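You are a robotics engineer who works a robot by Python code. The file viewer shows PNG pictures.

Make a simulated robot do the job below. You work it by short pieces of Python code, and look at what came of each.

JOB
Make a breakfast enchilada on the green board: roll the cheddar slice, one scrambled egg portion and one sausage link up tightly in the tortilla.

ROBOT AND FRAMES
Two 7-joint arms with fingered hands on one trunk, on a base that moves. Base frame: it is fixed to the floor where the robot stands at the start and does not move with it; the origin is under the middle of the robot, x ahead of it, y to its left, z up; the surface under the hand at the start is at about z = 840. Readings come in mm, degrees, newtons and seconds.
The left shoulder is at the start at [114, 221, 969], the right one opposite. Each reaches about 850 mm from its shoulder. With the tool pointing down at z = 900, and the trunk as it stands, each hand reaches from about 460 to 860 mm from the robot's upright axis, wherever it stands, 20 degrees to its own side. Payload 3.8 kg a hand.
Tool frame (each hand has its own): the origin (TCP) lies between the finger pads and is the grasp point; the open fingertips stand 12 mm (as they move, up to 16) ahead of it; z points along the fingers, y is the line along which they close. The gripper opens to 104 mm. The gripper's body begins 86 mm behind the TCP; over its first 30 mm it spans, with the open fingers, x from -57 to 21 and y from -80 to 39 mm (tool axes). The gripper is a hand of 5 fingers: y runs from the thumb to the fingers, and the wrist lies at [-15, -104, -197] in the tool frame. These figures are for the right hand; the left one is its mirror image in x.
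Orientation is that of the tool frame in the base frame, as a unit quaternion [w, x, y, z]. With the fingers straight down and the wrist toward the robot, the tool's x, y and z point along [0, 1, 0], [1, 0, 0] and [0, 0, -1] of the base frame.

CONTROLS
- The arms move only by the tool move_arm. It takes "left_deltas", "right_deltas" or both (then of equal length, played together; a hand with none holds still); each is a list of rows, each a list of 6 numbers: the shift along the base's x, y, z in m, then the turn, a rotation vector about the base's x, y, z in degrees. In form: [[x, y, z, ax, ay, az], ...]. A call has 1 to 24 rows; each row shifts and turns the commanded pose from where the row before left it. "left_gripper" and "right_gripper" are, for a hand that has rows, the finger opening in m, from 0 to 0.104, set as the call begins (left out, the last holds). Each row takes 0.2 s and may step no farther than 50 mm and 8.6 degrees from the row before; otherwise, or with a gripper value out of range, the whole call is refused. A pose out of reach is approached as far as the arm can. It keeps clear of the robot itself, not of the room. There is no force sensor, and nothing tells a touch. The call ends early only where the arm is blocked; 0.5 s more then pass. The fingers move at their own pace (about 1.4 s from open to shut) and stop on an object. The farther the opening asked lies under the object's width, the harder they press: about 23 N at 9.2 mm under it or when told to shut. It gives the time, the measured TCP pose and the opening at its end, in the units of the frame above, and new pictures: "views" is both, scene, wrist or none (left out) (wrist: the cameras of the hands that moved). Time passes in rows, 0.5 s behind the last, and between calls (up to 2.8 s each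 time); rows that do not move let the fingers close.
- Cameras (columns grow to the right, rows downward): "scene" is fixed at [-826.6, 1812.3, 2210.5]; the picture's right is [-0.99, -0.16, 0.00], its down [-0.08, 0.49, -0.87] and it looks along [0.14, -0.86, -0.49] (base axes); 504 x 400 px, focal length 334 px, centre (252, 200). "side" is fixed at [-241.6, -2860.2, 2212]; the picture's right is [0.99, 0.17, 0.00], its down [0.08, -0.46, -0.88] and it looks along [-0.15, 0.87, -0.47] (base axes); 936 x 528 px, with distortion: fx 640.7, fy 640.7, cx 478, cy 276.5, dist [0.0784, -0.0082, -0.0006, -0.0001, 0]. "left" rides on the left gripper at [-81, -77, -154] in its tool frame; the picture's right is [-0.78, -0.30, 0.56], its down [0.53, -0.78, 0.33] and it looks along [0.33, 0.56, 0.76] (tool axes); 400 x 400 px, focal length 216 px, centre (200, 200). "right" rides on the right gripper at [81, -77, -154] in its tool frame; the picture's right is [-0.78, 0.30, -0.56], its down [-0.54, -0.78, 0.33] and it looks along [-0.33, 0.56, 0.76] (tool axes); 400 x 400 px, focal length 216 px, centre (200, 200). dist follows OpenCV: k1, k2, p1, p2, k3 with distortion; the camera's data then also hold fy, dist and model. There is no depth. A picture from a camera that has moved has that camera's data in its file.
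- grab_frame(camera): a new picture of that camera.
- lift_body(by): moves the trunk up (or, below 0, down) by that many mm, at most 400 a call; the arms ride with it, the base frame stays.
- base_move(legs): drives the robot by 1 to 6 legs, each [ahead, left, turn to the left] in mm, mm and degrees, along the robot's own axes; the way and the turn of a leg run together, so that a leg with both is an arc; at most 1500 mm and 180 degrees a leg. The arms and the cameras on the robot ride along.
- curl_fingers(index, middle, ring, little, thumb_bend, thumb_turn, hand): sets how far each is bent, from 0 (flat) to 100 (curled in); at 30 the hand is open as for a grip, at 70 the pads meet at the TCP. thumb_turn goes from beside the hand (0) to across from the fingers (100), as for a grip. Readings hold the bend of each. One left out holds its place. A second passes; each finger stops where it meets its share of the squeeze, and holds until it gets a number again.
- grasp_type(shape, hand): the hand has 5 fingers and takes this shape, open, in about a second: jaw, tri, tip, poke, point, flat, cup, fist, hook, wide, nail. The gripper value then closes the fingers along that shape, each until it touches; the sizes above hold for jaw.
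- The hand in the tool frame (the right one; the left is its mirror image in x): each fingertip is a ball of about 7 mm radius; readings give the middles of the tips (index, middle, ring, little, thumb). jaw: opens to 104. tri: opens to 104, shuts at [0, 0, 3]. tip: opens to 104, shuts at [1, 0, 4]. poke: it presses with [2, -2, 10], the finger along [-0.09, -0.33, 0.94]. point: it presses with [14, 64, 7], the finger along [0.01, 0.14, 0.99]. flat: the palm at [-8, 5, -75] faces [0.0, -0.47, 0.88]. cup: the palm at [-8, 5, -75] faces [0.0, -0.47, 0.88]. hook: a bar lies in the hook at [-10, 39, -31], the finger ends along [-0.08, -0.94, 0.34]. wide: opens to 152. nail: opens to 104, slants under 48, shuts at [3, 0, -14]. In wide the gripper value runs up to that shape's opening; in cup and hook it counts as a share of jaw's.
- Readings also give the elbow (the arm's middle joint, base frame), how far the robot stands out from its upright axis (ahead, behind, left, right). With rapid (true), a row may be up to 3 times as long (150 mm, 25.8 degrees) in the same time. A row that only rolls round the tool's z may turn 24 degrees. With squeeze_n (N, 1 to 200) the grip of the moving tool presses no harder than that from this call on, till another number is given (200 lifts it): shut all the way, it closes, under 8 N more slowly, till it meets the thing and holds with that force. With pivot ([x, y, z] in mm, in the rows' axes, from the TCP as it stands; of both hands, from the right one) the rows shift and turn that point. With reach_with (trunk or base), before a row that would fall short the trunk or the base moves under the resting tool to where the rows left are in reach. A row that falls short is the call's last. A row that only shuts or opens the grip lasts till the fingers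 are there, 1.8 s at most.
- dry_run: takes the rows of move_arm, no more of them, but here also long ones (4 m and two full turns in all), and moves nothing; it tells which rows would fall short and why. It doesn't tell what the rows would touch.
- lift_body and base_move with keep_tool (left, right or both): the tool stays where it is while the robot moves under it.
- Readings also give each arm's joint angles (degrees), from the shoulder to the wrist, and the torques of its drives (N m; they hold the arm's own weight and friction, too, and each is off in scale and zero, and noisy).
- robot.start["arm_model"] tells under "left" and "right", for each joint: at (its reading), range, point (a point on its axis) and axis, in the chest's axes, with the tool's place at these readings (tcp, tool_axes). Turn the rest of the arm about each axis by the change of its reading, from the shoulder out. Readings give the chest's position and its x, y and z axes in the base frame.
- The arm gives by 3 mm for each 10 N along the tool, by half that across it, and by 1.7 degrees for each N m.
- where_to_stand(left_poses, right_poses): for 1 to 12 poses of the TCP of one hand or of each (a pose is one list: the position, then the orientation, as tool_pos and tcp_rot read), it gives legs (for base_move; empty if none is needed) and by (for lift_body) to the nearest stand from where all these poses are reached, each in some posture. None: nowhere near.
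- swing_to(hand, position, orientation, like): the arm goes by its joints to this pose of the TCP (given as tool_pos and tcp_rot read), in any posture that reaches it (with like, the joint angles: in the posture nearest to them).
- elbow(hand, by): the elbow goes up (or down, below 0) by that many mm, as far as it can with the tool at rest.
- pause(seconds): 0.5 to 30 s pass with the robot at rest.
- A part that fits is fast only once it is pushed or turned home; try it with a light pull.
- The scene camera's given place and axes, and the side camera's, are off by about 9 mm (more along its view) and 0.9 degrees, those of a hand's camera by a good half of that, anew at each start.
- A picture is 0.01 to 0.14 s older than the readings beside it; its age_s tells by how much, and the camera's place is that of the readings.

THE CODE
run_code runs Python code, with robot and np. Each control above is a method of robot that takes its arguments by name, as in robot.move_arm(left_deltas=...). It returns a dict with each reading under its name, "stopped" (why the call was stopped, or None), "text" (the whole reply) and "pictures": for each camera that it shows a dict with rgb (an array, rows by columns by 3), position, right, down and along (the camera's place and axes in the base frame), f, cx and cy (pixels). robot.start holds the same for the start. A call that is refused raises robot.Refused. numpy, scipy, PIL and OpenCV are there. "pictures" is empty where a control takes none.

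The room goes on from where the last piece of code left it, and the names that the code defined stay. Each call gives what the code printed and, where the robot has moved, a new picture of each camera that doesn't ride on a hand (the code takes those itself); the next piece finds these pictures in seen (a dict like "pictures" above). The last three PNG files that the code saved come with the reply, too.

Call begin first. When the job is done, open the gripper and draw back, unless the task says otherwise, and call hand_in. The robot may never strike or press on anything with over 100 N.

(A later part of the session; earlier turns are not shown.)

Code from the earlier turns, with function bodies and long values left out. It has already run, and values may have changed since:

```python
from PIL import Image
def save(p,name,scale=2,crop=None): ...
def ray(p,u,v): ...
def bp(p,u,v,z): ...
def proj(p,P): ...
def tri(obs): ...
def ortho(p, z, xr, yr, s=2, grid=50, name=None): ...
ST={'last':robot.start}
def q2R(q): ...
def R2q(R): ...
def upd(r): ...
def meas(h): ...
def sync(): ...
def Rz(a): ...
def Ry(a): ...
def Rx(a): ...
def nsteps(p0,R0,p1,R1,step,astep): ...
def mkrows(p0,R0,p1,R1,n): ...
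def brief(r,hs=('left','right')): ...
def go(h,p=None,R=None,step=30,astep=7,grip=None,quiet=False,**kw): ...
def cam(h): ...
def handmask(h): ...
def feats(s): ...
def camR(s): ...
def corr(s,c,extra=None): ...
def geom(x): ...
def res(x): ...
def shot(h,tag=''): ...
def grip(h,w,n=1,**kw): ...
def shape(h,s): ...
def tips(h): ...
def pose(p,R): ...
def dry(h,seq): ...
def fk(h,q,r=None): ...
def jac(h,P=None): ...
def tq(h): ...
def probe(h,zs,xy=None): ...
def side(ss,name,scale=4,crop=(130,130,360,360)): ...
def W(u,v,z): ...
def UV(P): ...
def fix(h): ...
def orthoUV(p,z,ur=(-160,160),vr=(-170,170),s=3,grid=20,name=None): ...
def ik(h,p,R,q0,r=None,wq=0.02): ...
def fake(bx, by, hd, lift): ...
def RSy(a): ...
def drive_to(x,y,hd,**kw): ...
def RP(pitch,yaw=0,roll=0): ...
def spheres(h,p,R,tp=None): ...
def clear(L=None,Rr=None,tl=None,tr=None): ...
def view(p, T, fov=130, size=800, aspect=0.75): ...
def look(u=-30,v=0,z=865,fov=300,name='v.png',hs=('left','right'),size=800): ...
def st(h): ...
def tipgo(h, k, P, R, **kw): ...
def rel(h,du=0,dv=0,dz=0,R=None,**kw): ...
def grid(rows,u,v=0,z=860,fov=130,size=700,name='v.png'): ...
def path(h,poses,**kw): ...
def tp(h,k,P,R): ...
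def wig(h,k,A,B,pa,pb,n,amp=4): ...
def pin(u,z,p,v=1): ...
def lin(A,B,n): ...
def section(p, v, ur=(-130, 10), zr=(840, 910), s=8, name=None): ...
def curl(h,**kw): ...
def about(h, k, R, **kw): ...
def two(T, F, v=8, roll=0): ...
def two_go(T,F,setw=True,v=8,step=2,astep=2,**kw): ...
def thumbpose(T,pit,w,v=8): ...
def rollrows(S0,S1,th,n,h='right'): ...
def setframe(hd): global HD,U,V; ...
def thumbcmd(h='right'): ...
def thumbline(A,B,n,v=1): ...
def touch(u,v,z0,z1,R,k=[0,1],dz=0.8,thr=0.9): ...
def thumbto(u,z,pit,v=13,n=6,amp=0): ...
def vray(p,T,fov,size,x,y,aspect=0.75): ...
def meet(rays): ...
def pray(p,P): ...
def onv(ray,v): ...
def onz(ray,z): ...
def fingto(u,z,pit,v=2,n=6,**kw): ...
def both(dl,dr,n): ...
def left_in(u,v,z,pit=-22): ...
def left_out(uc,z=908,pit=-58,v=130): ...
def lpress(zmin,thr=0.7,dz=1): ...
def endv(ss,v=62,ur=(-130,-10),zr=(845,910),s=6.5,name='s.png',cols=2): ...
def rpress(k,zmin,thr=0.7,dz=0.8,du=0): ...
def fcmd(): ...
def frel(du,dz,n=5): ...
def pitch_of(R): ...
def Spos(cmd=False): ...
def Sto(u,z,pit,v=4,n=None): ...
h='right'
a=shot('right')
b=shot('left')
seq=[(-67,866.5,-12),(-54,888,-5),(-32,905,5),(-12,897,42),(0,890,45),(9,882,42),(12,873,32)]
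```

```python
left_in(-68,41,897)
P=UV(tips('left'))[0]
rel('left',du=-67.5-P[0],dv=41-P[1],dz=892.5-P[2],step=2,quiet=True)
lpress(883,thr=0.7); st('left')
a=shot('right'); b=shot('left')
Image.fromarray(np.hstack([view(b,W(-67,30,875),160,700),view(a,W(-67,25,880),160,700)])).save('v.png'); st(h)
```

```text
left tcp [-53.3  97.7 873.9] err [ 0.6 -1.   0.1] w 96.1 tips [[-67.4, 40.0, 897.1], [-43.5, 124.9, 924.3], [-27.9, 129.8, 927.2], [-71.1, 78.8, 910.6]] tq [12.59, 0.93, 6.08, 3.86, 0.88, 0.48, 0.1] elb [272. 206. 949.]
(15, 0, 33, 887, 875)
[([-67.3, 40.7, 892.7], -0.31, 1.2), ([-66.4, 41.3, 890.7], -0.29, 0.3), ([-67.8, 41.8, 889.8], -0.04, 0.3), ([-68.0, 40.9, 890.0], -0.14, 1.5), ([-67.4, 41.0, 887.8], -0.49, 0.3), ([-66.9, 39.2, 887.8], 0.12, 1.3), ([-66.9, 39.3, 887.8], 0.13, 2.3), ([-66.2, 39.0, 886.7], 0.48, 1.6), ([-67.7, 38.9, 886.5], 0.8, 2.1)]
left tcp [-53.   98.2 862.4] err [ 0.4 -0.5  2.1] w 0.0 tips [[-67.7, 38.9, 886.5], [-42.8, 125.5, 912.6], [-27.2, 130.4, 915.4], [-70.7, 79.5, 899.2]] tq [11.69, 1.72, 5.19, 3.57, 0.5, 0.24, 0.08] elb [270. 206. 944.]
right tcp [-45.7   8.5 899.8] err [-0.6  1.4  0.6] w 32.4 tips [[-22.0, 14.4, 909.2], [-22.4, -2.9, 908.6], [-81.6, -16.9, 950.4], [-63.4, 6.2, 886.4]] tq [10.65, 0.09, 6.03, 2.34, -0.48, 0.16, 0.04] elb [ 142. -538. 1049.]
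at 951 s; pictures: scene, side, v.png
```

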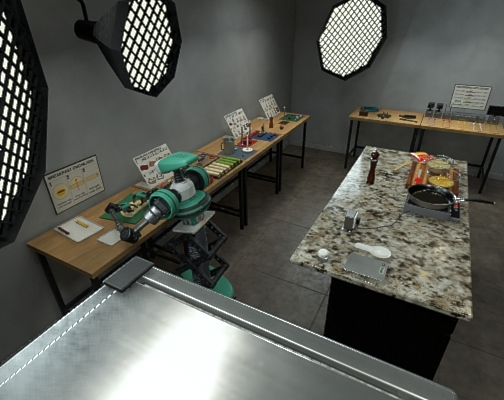

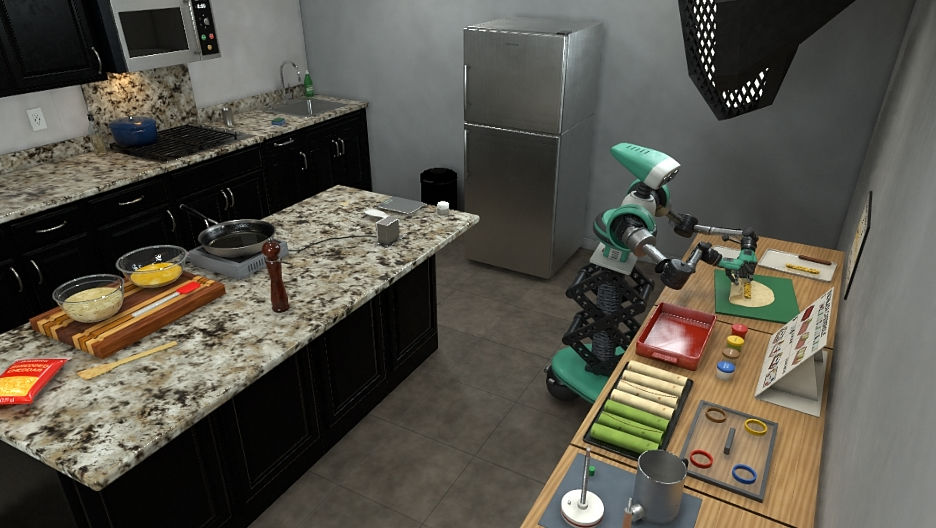

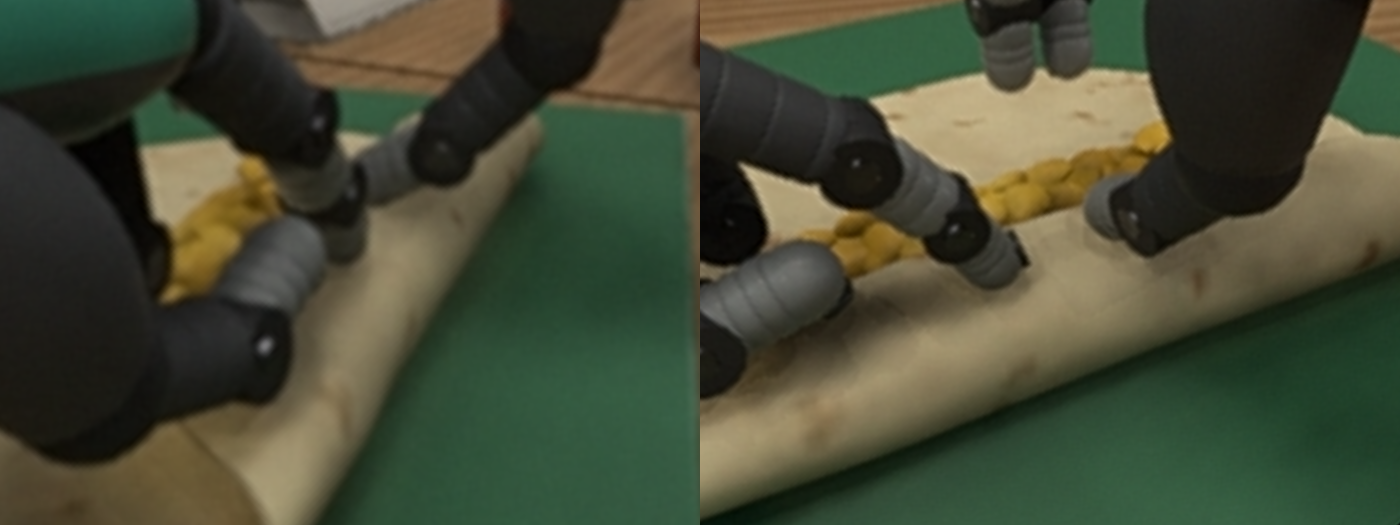

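```python
frel(0,16,5)
shape(h,'tri') if False else None
go(h,*pin(-67.5,915,-13,3),step=6,astep=3,quiet=True)
shape(h,'tri'); print(ST['last']['right_shape'],clear())
grip(h,38,n=1,squeeze_n=20); upd(robot.pause(seconds=0.5)); st(h); print(ST['last']['right_fingertips'])
go(h,*pin(-68.5,893,-13,3),step=5,quiet=True); st(h); print(clear())
a=shot('right'); b=shot('left')
Image.fromarray(np.hstack([view(b,W(-67,30,875),160,700),view(a,W(-60,15,875),160,700)])).save('v.png')
orthoUV(a,870,ur=(-110,20),vr=(-110,130),s=5,grid=10,name='o.png');
```

```text
right tcp [-44.5   7.  915.1] err [ 0.6 -0.1 -0.1] w 34.8 tips [[-20.8, 12.9, 924.5], [-21.2, -4.4, 923.9], [-80.4, -18.4, 965.7], [-65.4, 6.4, 900.4]] tq [11.98, -0.37, 7.48, 1.89, -1.12, -0.03, 0.02] elb [ 143. -542. 1054.]
tri (49, 4, 0, 874, 892)
right tcp [-69.    3.5 916.7] err [-0.7  0.5 -1.7] w 36.3 tips [[-42.3, 12.8, 919.0], [-43.3, -4.8, 918.2], [-89.3, -21.5, 968.3], [-94.6, 2.3, 907.6]] tq [12.53, 0.35, 7.8, 1.41, -0.92, 0.11, 0.0] elb [ 147. -541. 1069.]
[[9.2, 26.6, 3.9], [-8.4, 25.4, 4.3], [-24.8, -8.1, -55.0], [-36.4, -7.1, -61.6], [-1.1, -27.0, 3.0]]
right tcp [-69.9   4.2 893.2] err [-0.6  1.2 -3.2] w 36.3 tips [[-43.1, 13.5, 895.4], [-44.2, -4.1, 894.7], [-90.0, -20.8, 944.9], [-95.5, 3.1, 884.2]] tq [12.05, -0.3, 7.79, 1.35, -0.99, 0.05, 0.02] elb [ 143. -545. 1058.]
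(21, 0, 0, 873, 876)
at 960 s; pictures: scene, side, v.png, o.png
```

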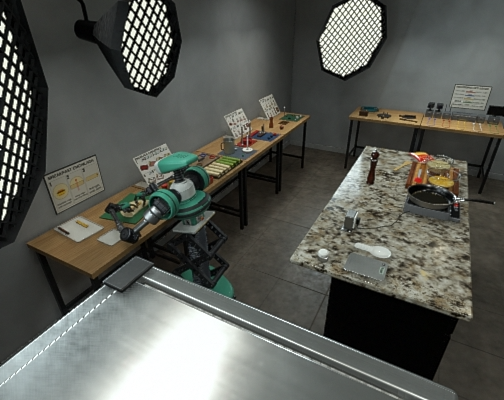

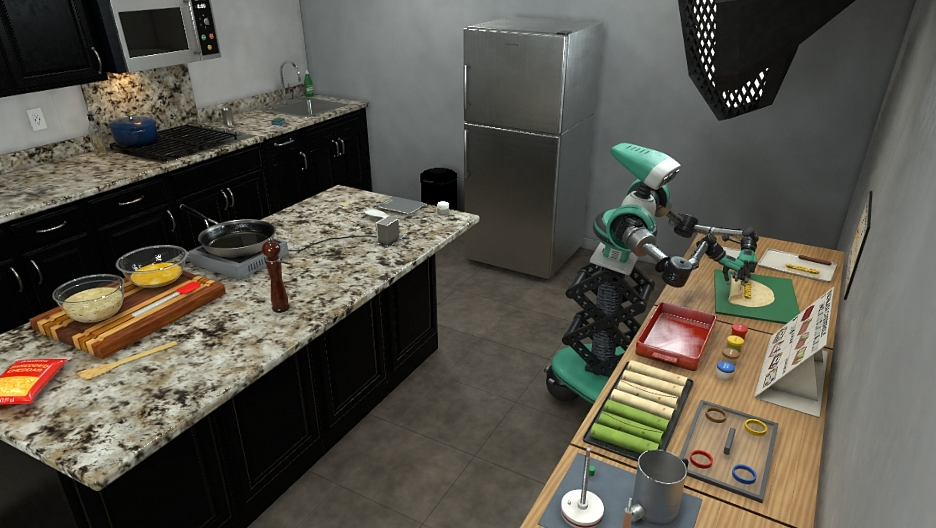

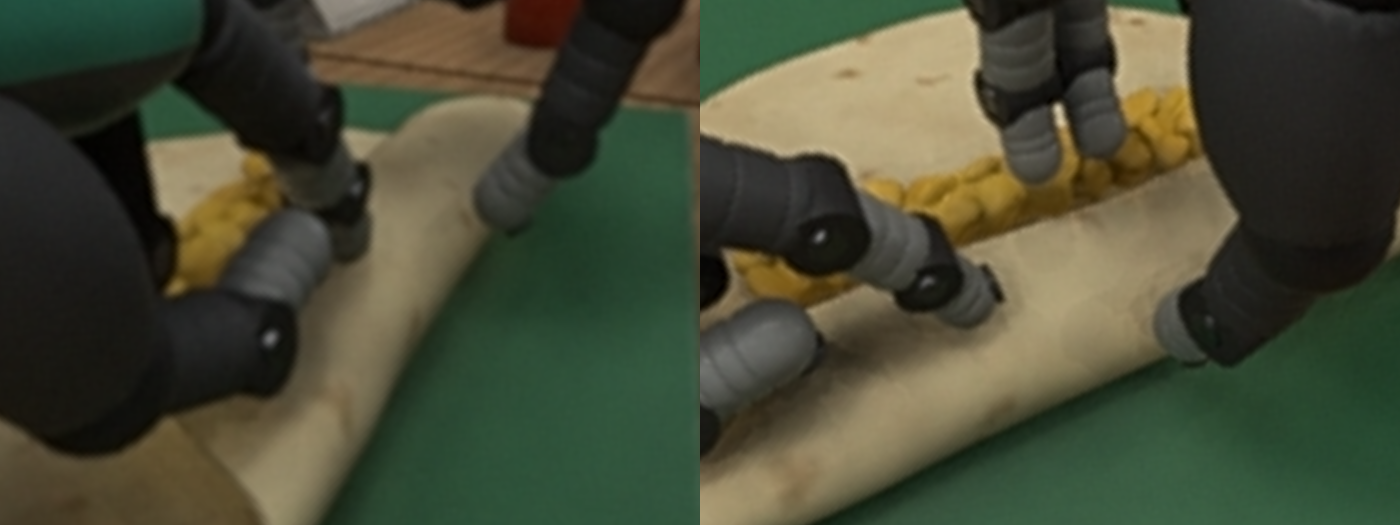

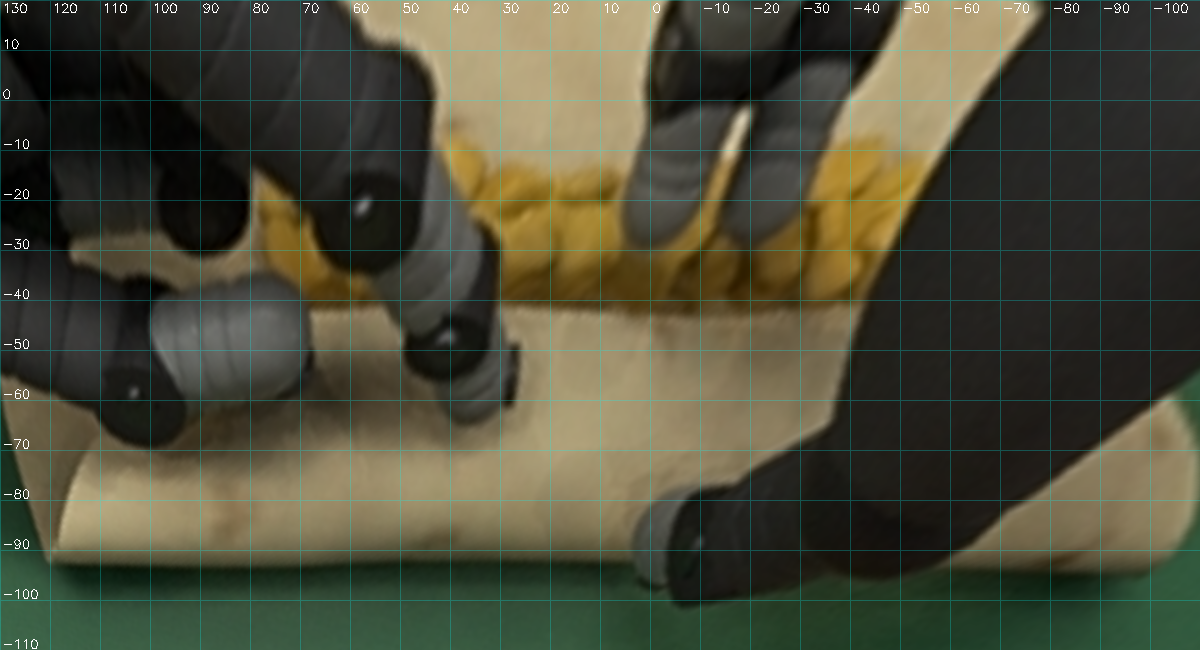

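```python
fix(h)
go(h,*pin(-68.5,878,-11,3),step=3,quiet=True); st(h)
T=UV(tips(h))[4]
rel(h,dz=864-T[2],step=2,quiet=True); st(h)
T=UV(tips(h))[4]
rel(h,dz=861.3-T[2],step=1,quiet=True); st(h); print(clear())
a=shot('right'); b=shot('left')
Image.fromarray(np.hstack([view(b,W(-67,20,870),160,700),view(a,W(-60,15,870),160,700)])).save('v.png'); st('left')
```

```text
right tcp [-67.5   2.2 881.8] err [ 1.7 -0.8  0.4] w 36.3 tips [[-40.6, 11.4, 883.0], [-41.7, -6.2, 882.4], [-85.8, -22.6, 934.3], [-93.4, 1.0, 873.7]] tq [12.45, -0.19, 7.77, 2.03, -0.94, 0.05, 0.01] elb [ 144. -542. 1057.]
right tcp [-6.840e+01  4.000e-01  8.735e+02] err [ 0.7 -2.6  1.8] w 36.3 tips [[-41.6, 9.7, 874.7], [-42.7, -7.9, 874.1], [-86.8, -24.3, 926.0], [-94.4, -0.7, 865.4]] tq [12.59, 0.55, 7.91, 1.97, -0.79, 0.13, -0.04] elb [ 144. -541. 1053.]
right tcp [-68.1   1.5 870. ] err [ 1.  -1.5  2.4] w 36.3 tips [[-41.3, 10.8, 871.2], [-42.4, -6.8, 870.6], [-86.5, -23.2, 922.5], [-94.1, 0.3, 861.9]] tq [11.84, 0.37, 7.42, 1.94, -0.67, 0.1, 0.0] elb [ 143. -538. 1052.]
(19, 0, 1, 874, 848)
left tcp [-53.1  97.7 862.7] err [ 0.3 -1.1  2.4] w 0.0 tips [[-67.1, 38.7, 886.3], [-43.1, 125.0, 912.9], [-27.5, 129.9, 915.8], [-70.8, 79.0, 899.5]] tq [11.61, 2.23, 5.04, 2.93, 0.23, 0.11, 0.03] elb [270. 206. 946.]
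at 964 s; pictures: scene, side, v.png
```

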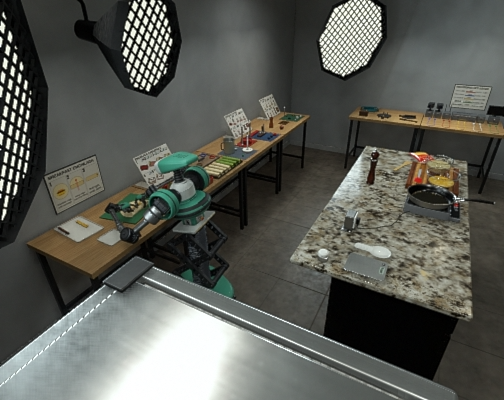

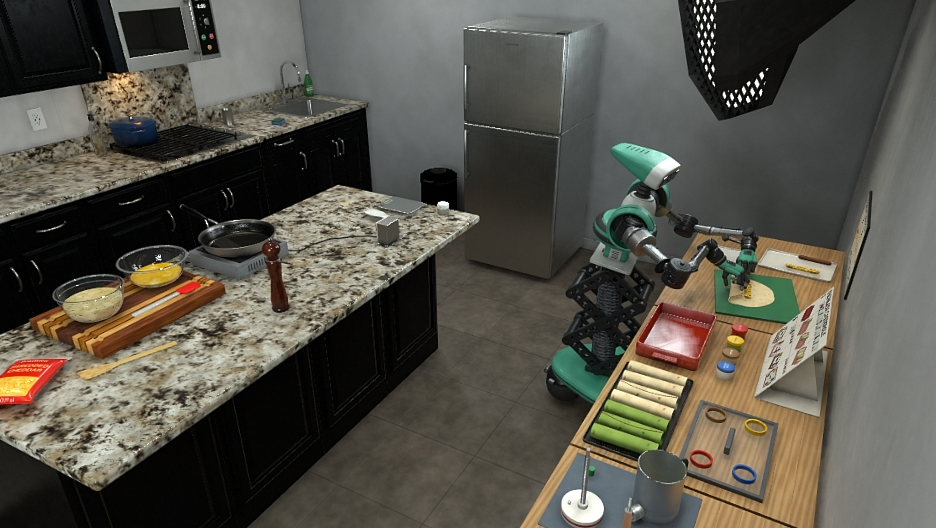

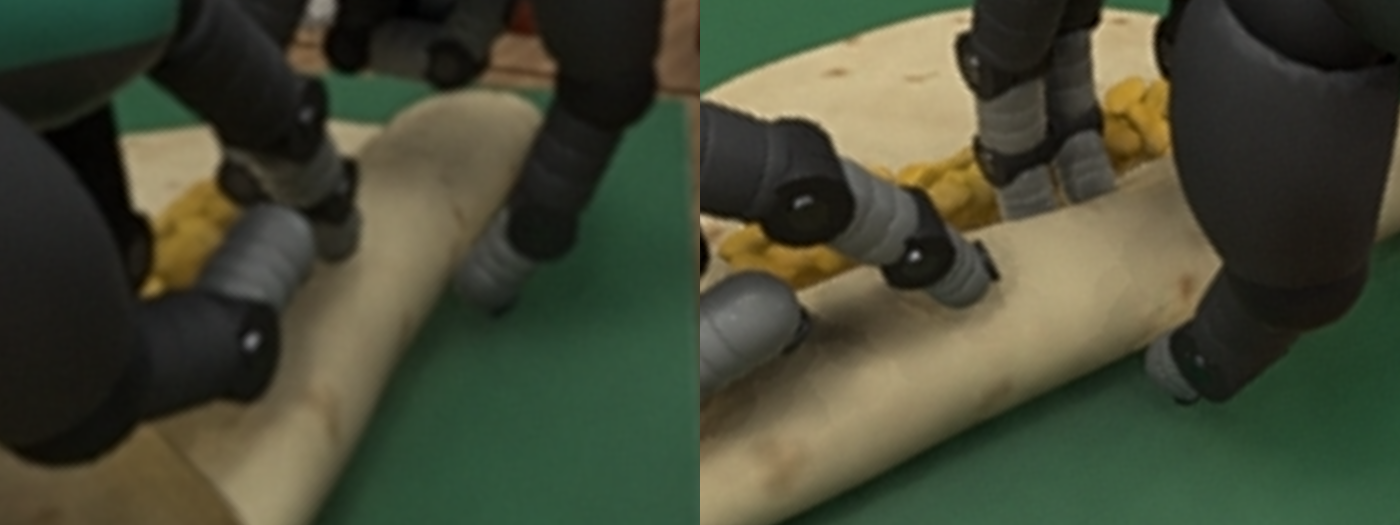

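```python
rel(h,dv=3,dz=-0.5,step=2,quiet=True)
about(h,4,RP(-9)); st(h)
grip(h,0,n=1,squeeze_n=6); st(h); print(ST['last']['right_fingertips'])
upd(robot.pause(seconds=0.5)); st(h); print(ST['last']['right_fingertips']); st('left')
a=shot('right'); b=shot('left')
Image.fromarray(np.hstack([view(b,W(-67,20,870),160,700),view(a,W(-60,15,870),160,700)])).save('v.png')
```

```text
right tcp [-69.1   5.4 869.1] err [-0.2 -0.6  2.9] w 37.1 tips [[-42.2, 14.5, 869.4], [-43.4, -3.1, 868.9], [-85.8, -19.2, 922.2], [-95.6, 5.2, 862.6]] tq [12.32, -0.18, 7.22, 1.77, -0.74, -0.03, -0.02] elb [ 149. -537. 1051.]
right tcp [-67.7   5.3 869.1] err [ 1.3 -0.7  2.9] w 20.2 tips [[-48.1, 14.1, 867.4], [-47.3, -2.9, 867.3], [-84.6, -19.3, 922.2], [-89.6, 4.9, 861.5]] tq [11.32, -0.12, 6.2, 2.65, -0.06, 0.02, -0.01] elb [ 149. -537. 1051.]
[[8.9, 19.0, 4.8], [-8.1, 19.8, 5.1], [-24.8, -8.1, -55.0], [-36.4, -7.1, -61.6], [-0.5, -22.9, 4.0]]
right tcp [-69.8   5.  868.2] err [-0.9 -1.   2. ] w 22.7 tips [[-51.5, 15.3, 866.3], [-51.9, -4.7, 866.8], [-86.7, -19.0, 926.7], [-90.7, 5.5, 861.6]] tq [11.65, 0.46, 6.89, 2.24, -0.36, -0.25, -0.08] elb [ 149. -537. 1051.]
[[10.4, 17.8, 4.7], [-9.6, 17.5, 4.2], [-24.2, -7.4, -60.3], [-35.8, -7.3, -66.5], [0.5, -21.6, 3.2]]
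left tcp [-54.4  98.  863.1] err [-1.  -0.7  2.8] w 96.1 tips [[-68.9, 40.5, 886.8], [-44.3, 125.5, 913.3], [-28.7, 130.3, 916.1], [-72.2, 79.5, 899.9]] tq [12.28, 1.63, 5.21, 2.67, 0.01, 0.39, 0.11] elb [270. 206. 946.]
at 967 s; pictures: scene, side, v.png
```

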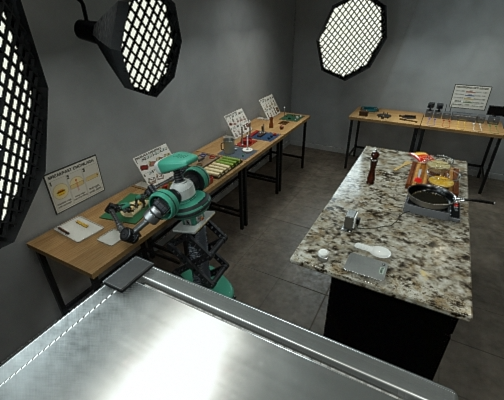

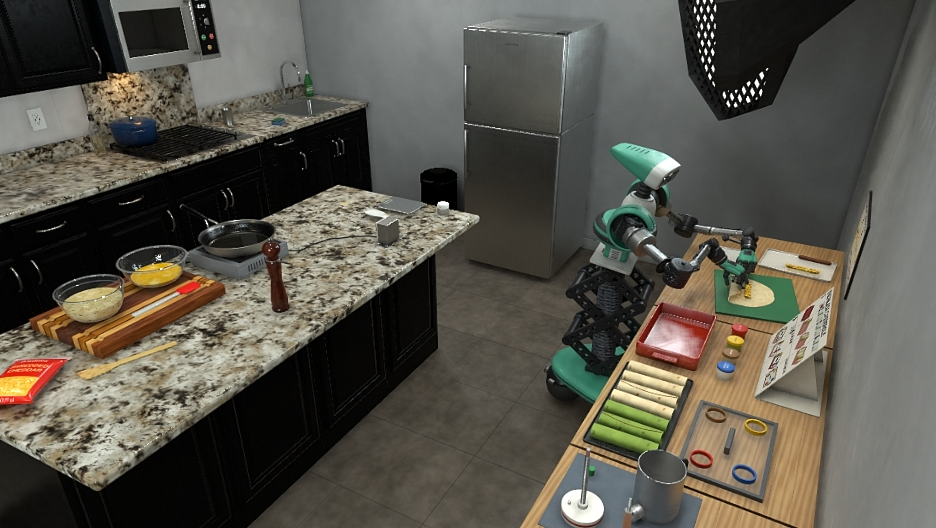

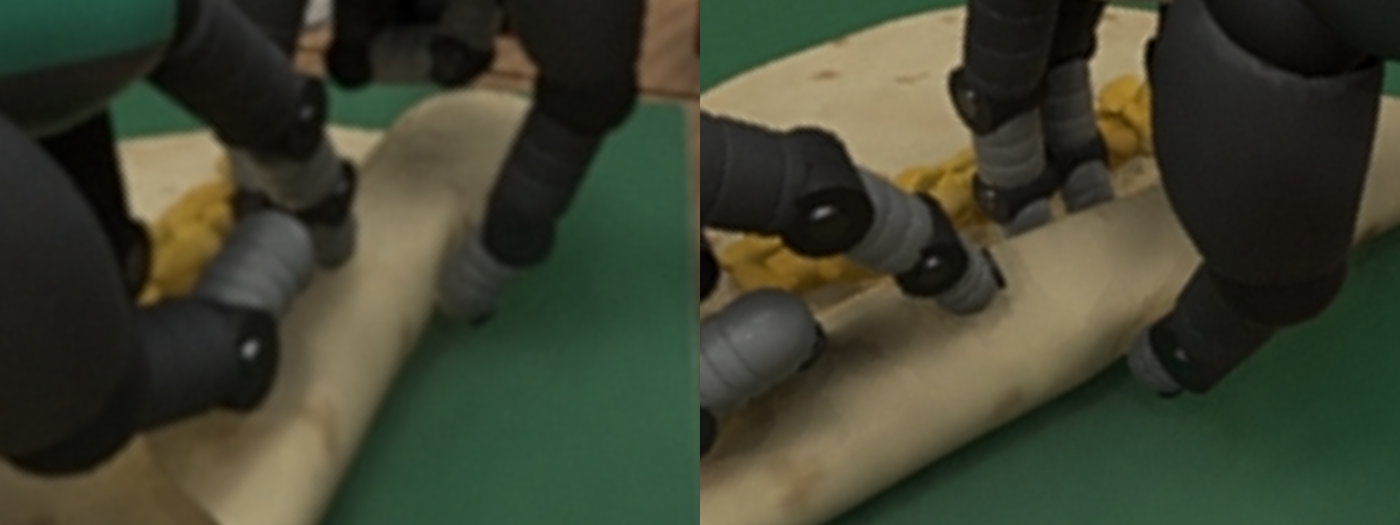

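```python
left_out(-45)
st(h); print(ST['last']['right_fingertips'])
a=shot('right'); b=shot('left')
Image.fromarray(np.hstack([view(b,W(-55,0,875),130,700),view(a,W(-60,15,870),200,700)])).save('v.png')
endv([b],v=70,ur=(-110,10),zr=(845,900),s=9,cols=1)
```

```text
left tcp [ 40.2 130.6 906.3] err [ 1.2  0.6 -1.7] w 0.2 tips [[35.6, 181.6, 932.4], [50.2, 182.6, 930.6], [65.1, 189.0, 931.8], [19.6, 138.0, 931.6]] tq [16.12, 0.48, 3.13, 5.16, 1.26, -0.23, 0.1] elb [300. 129. 961.]
(113, 32, 4, 874, 849)
right tcp [-70.1   4.8 868. ] err [-1.2 -1.2  1.8] w 22.3 tips [[-52.5, 13.7, 866.4], [-52.8, -4.5, 866.5], [-85.3, -19.7, 930.9], [-90.9, 5.4, 861.4]] tq [12.65, 0.36, 7.47, 1.71, -0.94, 0.1, 0.01] elb [ 146. -539. 1053.]
[[8.9, 17.1, 4.3], [-9.3, 16.9, 4.2], [-24.7, -5.0, -64.4], [-36.8, -6.4, -69.8], [0.5, -21.6, 3.2]]
at 975 s; pictures: scene, side, v.png, s.png
```

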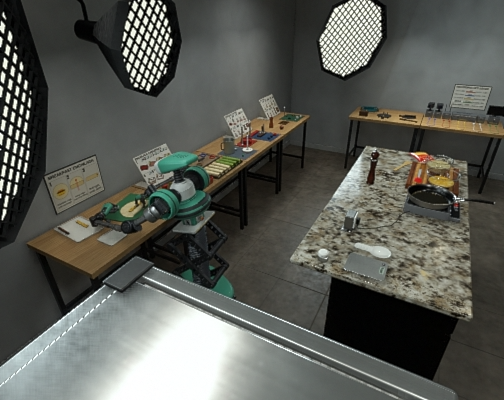

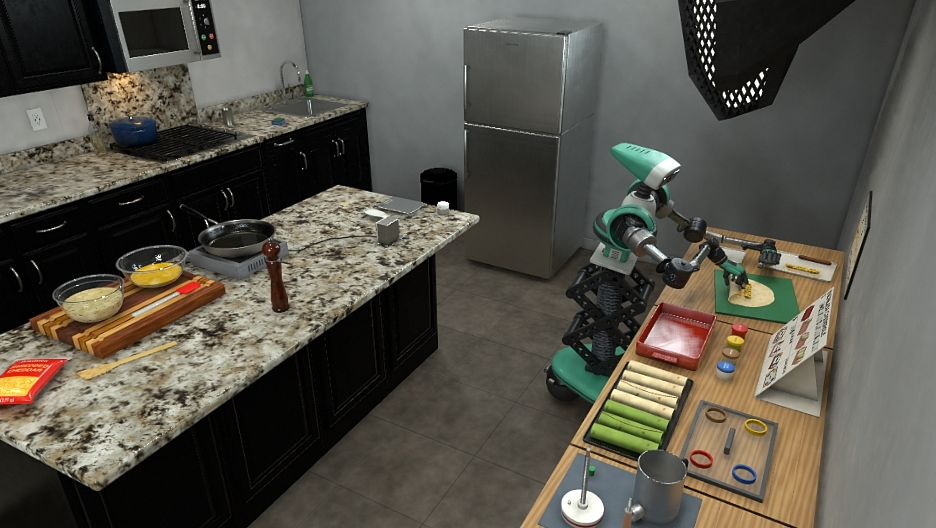

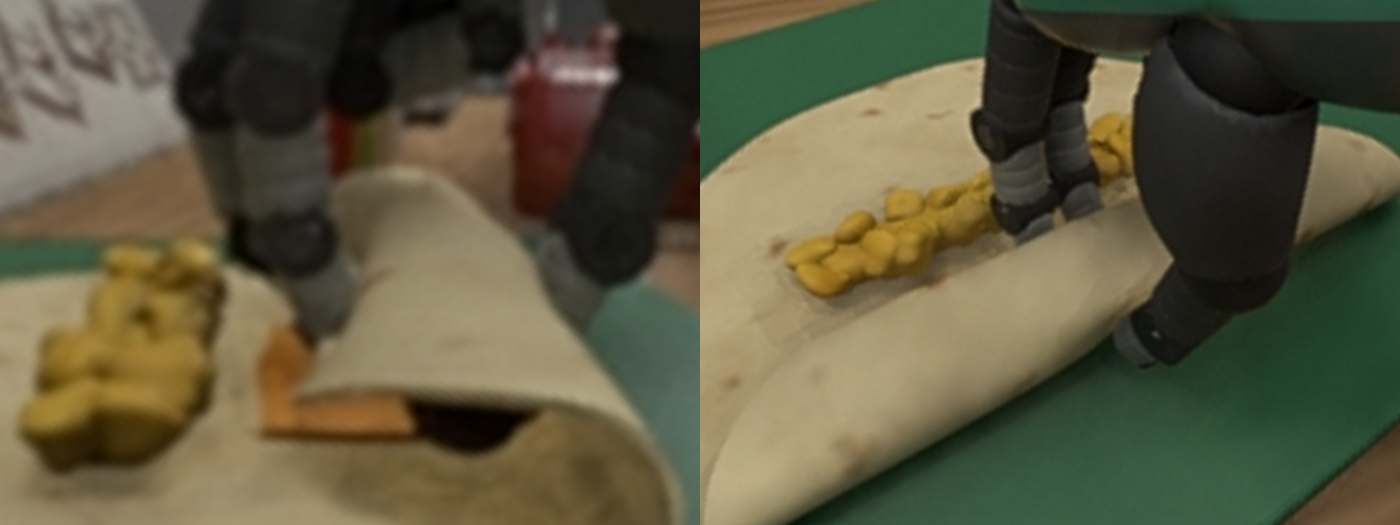

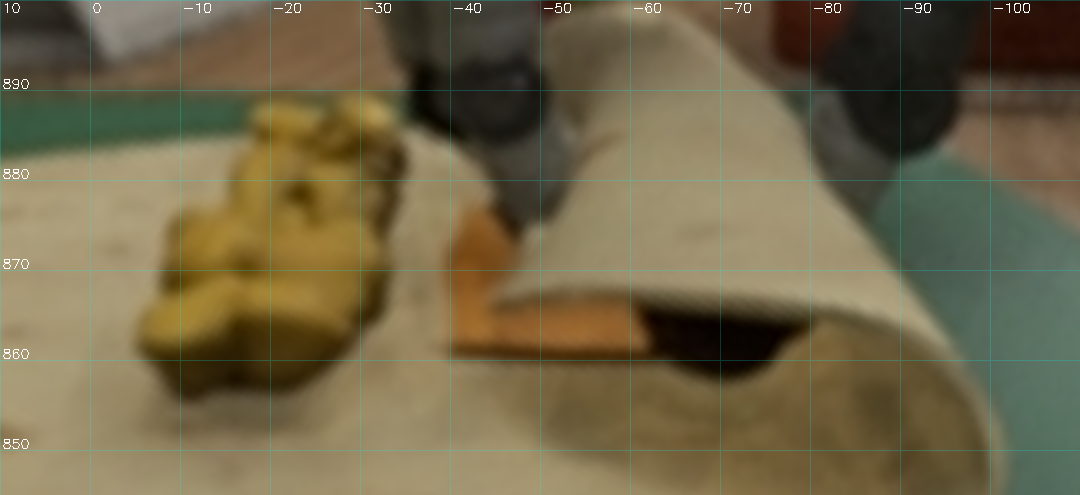

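```python
fix(h); p,R=meas(h); Sloc=R.inv().apply(W(-70.5,5,866.5)-p); print(Sloc,Spos())
Sto(-66,877,-7,v=5,n=4)
b1=shot('left')
Sto(-56,890,-5,v=5,n=5)
b2=shot('left')
Sto(-44,901,-3,v=5,n=5)
b3=shot('left'); a=shot('right')
Image.fromarray(np.vstack([np.hstack([view(b1,W(-45,0,880),130,700),view(b2,W(-45,0,880),130,700)]),np.hstack([view(b3,W(-45,0,880),130,700),view(a,W(-40,15,880),200,700)])])).save('v.png')
```

```text
[ 0.19187072 -0.62571787  1.41856326] [-70.5   5.  866.5  -9.1]
right tcp [-63.6   6.2 880.3] err [1.9 1.4 1.8] w 22.4 tips [[-46.1, 15.0, 878.1], [-46.4, -3.2, 878.1], [-76.5, -18.6, 943.6], [-85.3, 5.0, 875.0]] tq [13.32, -0.53, 8.14, 1.56, -0.9, 0.13, 0.0] elb [ 153. -537. 1060.]
S [-64.1   6.4 878.8  -6.9]
right tcp [-52.3   5.3 890.8] err [ 3.2  0.5 -0.7] w 22.4 tips [[-34.9, 14.2, 888.0], [-35.1, -4.0, 888.0], [-62.7, -19.6, 954.5], [-74.1, 4.1, 886.3]] tq [13.43, -0.31, 8.52, 1.5, -0.91, 0.16, 0.02] elb [ 156. -537. 1064.]
S [-52.8   5.5 889.3  -4.8]
right tcp [-41.4   5.3 902.3] err [ 2.1  0.5 -0.1] w 22.4 tips [[-24.0, 14.1, 899.0], [-24.3, -4.1, 899.0], [-50.0, -19.6, 966.2], [-63.3, 4.1, 898.4]] tq [14.87, 0.01, 8.76, 1.16, -0.78, 0.27, -0.02] elb [ 161. -529. 1075.]
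S [-41.9   5.5 900.8  -3.2]
at 980 s; pictures: scene, side, v.png
```

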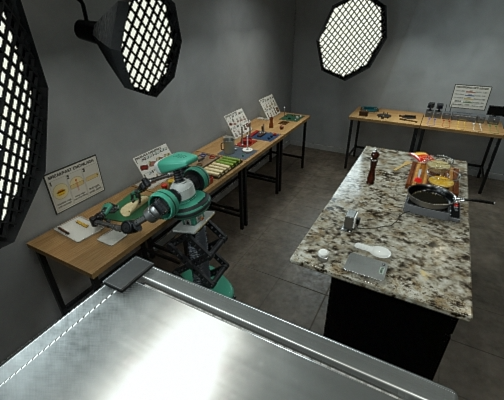

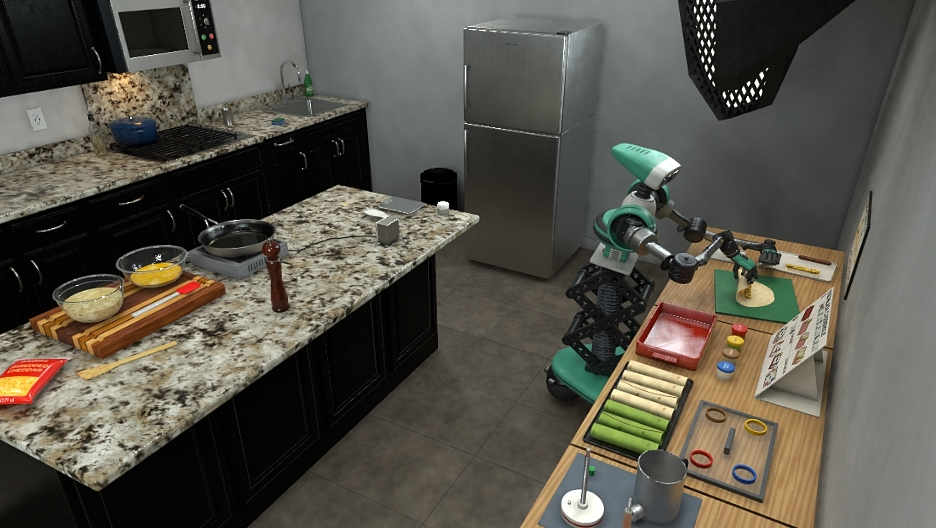

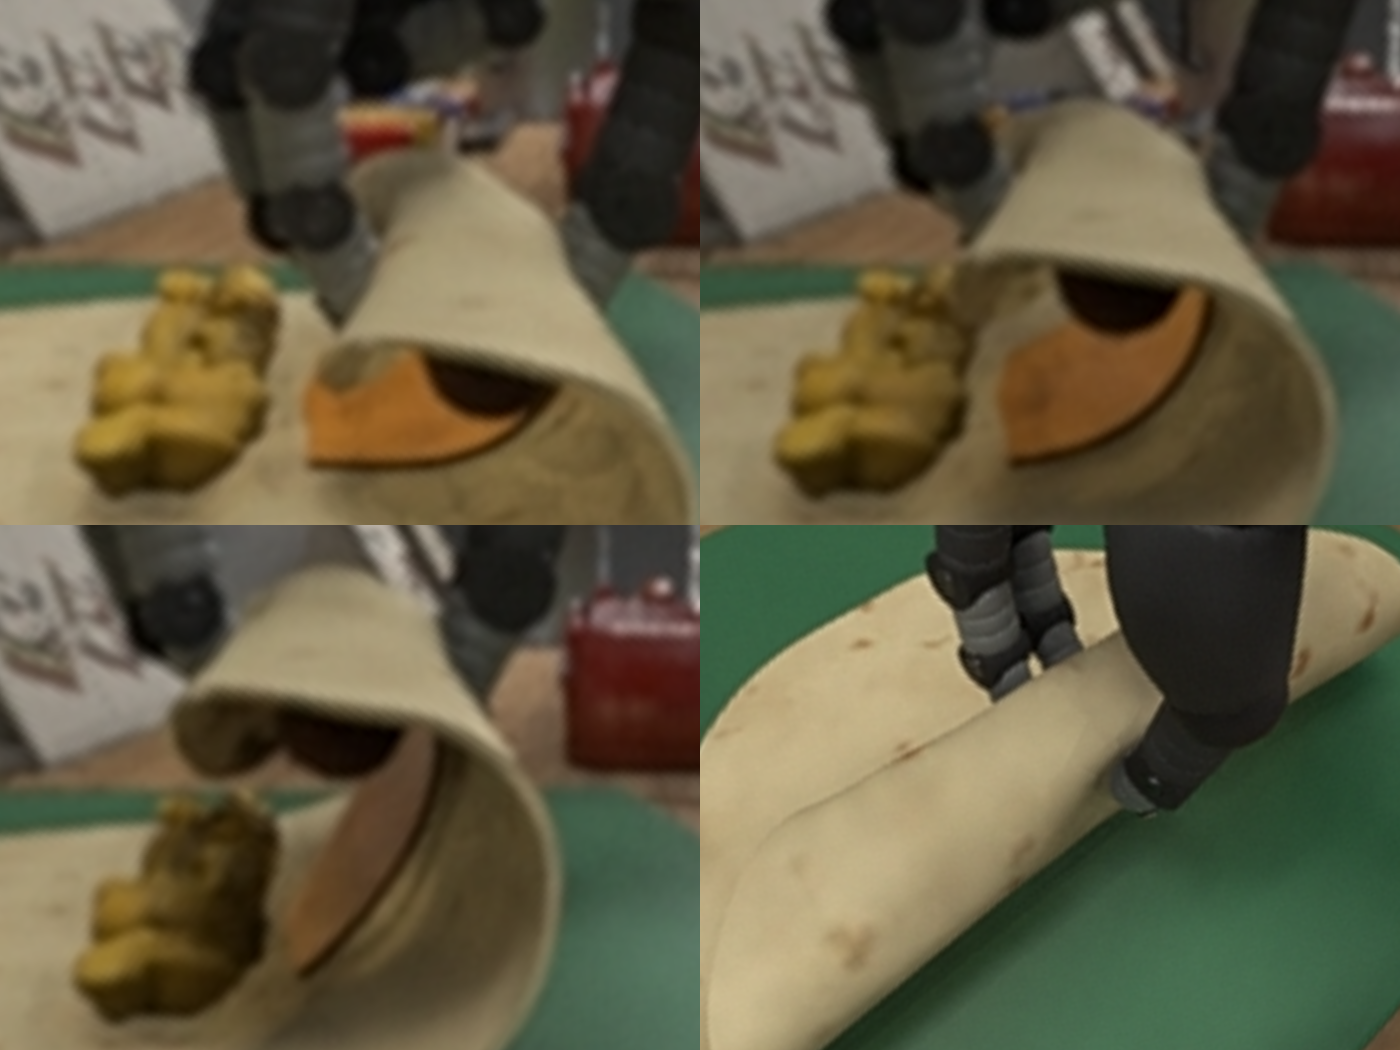

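```python
Sto(-28,904,15,v=5,n=5)
b1=shot('left')
Sto(-12,900,35,v=5,n=6)
b2=shot('left')
Sto(0,895,46,v=5,n=5)
b3=shot('left'); a=shot('right')
Image.fromarray(np.vstack([np.hstack([view(b1,W(-15,0,885),130,700),view(b2,W(-15,0,885),130,700)]),np.hstack([view(b3,W(-15,0,885),130,700),view(a,W(0,25,880),200,700)])])).save('v.png')
print(ST['last']['right_joint angles'],ST['last']['right_fingertips'])
```

```text
right tcp [-23.6   5.6 905.6] err [3.4 0.8 0.4] w 21.8 tips [[-8.2, 14.5, 897.1], [-8.4, -3.7, 897.1], [-11.8, -19.5, 968.9], [-45.6, 4.3, 908.7]] tq [15.63, -0.1, 8.65, 1.48, -0.29, 0.31, -0.05] elb [ 192. -500. 1085.]
S [-24.6   5.8 904.4  15. ]
right tcp [ -8.7   7.5 902.6] err [2.  2.7 1.8] w 21.8 tips [[2.9, 16.3, 889.3], [2.7, -1.9, 889.4], [24.1, -17.4, 958.2], [-28.3, 6.3, 913.1]] tq [17.94, 0.05, 6.94, 1.88, -0.11, 0.11, 0.05] elb [ 228. -441. 1088.]
S [-10.    7.7 901.8  35.1]
right tcp [  2.7   5.2 896.2] err [1.2 0.4 0.7] w 22.0 tips [[11.4, 14.2, 880.9], [11.3, -4.0, 881.0], [45.7, -19.9, 944.2], [-14.6, 3.8, 910.3]] tq [19.58, -0.35, 4.37, 1.82, 0.09, -0.25, -0.07] elb [ 250. -372. 1101.]
S [  1.2   5.4 895.7  46.2]
[92.5, 2.2, -74.8, 34.2, 78.5, -100.5, 28.9] [[8.9, 17.1, 4.3], [-9.3, 16.9, 4.2], [-24.7, -5.0, -64.4], [-36.8, -6.4, -69.8], [-1.3, -22.1, 2.7]]
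at 986 s; pictures: scene, side, v.png
```

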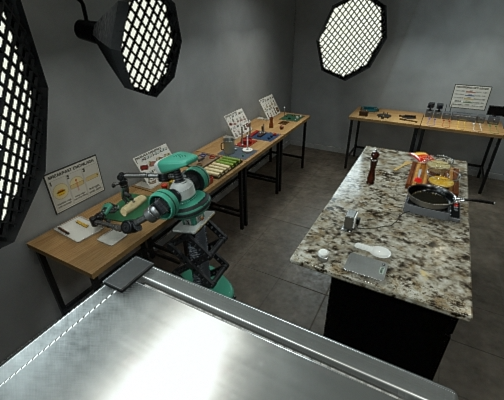

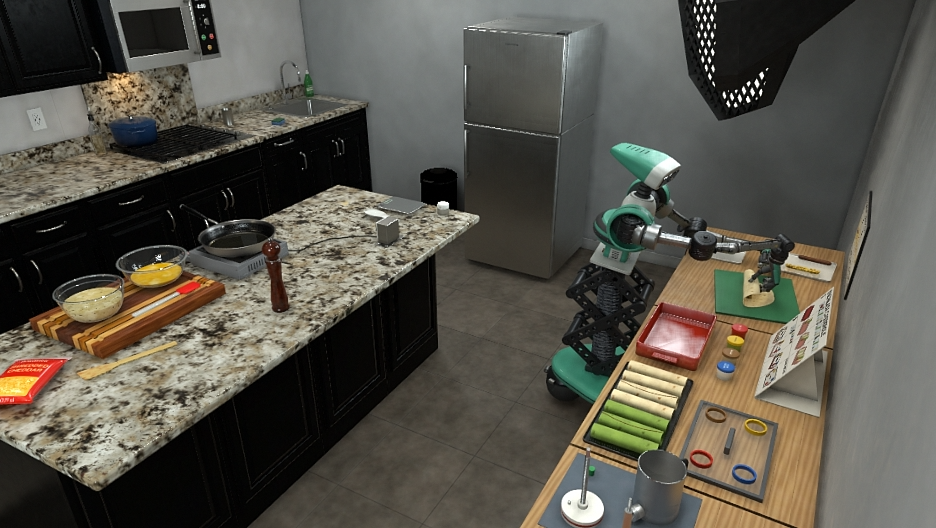

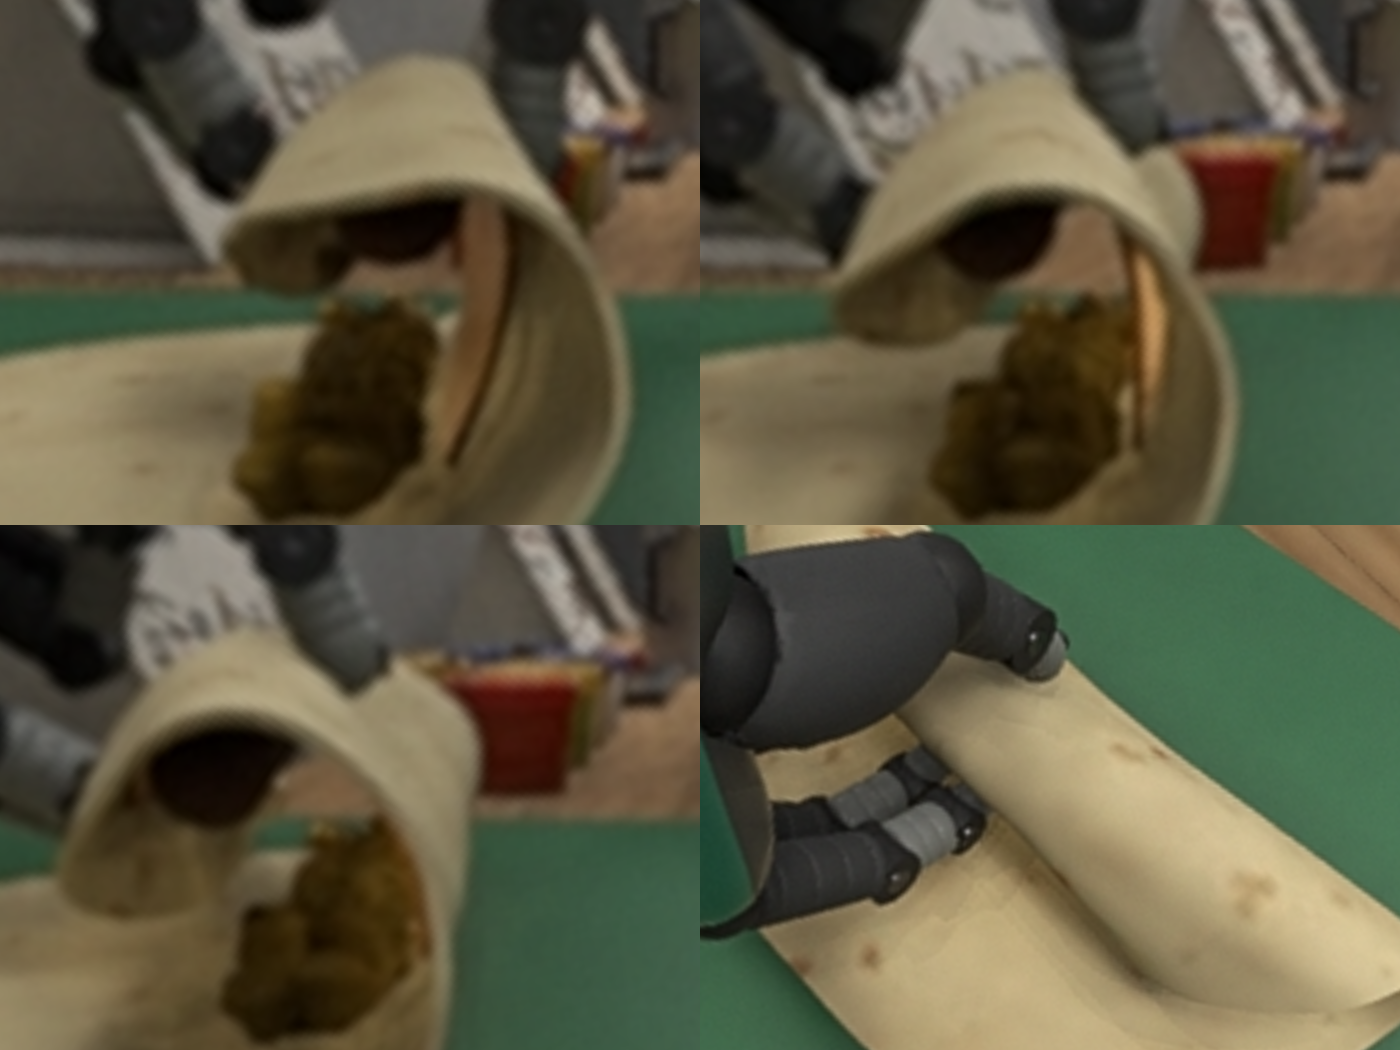

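```python
ims=[section(b3,v,ur=(-50,50),zr=(845,920),s=7) for v in (72,10)]
Image.fromarray(np.hstack(ims)).save('s.png')
orthoUV(a,872,ur=(-60,70),vr=(-60,140),s=5,grid=10,name='o.png'); print(np.round(UV(np.array(a['position']))))
```

```text
[  57.   88. 1064.]
at 986 s; pictures: s.png, o.png
```

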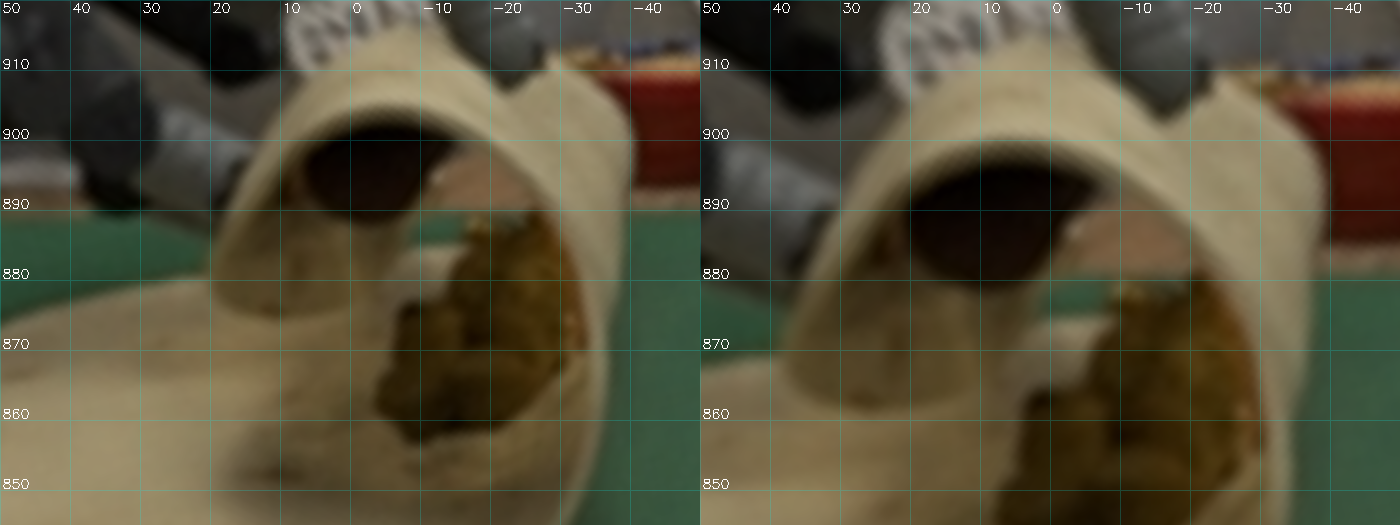

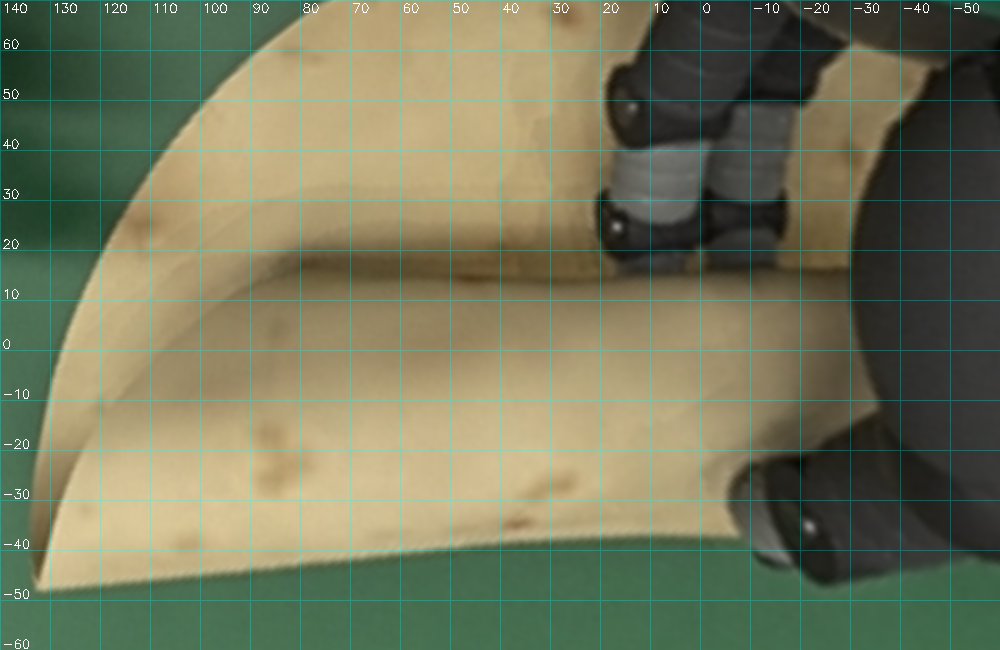

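```python
Sto(7,887,44,v=5,n=4)
Sto(9,877,40,v=5,n=4)
b1=shot('left')
Sto(0,876,40,v=5,n=4)
b2=shot('left')
Sto(-9,876,40,v=5,n=4)
b3=shot('left'); a=shot('right')
Image.fromarray(np.vstack([np.hstack([view(b1,W(-15,0,875),130,700),view(b2,W(-15,0,875),130,700)]),np.hstack([view(b3,W(-15,0,875),130,700),view(a,W(0,25,870),200,700)])])).save('v.png')
print(ST['last']['right_joint angles'],ST['last']['right_fingertips'])
```

```text
right tcp [ 10.7   4.6 888.5] err [ 2.3 -0.2  0.9] w 22.0 tips [[20.0, 13.6, 873.5], [19.9, -4.6, 873.7], [51.9, -20.2, 938.2], [-7.0, 3.3, 901.9]] tq [19.67, -0.81, 4.11, 1.76, 0.14, -0.12, -0.04] elb [ 250. -371. 1098.]
S [  9.3   4.8 887.9  44.1]
right tcp [ 14.1   4.2 878.4] err [ 3.7 -0.6  0.7] w 22.0 tips [[24.3, 13.1, 864.1], [24.2, -5.1, 864.2], [51.9, -20.8, 930.7], [-4.6, 3.5, 890.0]] tq [18.09, -0.12, 4.98, 1.94, -0.04, 0.01, -0.02] elb [ 243. -393. 1089.]
S [ 12.7   4.4 877.7  40.3]
right tcp [  5.1   5.7 878.5] err [3.7 0.9 1.8] w 22.0 tips [[15.4, 14.6, 864.2], [15.2, -3.6, 864.3], [43.0, -19.3, 930.7], [-13.8, 4.9, 890.4]] tq [17.3, -0.63, 5.1, 1.76, 0.17, -0.27, 0.01] elb [ 242. -404. 1086.]
S [  3.7   5.9 877.8  40.4]
right tcp [ -4.2   5.6 878. ] err [3.4 0.8 1.3] w 22.0 tips [[6.0, 14.5, 863.7], [6.5, -2.8, 865.0], [33.7, -19.4, 930.2], [-23.1, 4.8, 889.9]] tq [17.5, -0.88, 5.65, 1.39, 0.1, -0.24, -0.06] elb [ 236. -415. 1089.]
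S [ -5.6   5.8 877.3  40.4]
[89.9, 11.3, -77.3, 52.4, 78.4, -95.3, 37.8] [[8.9, 17.1, 4.3], [-8.4, 16.6, 2.9], [-24.7, -5.0, -64.4], [-36.8, -6.4, -69.8], [-0.8, -22.1, 3.2]]
at 992 s; pictures: scene, side, v.png
```

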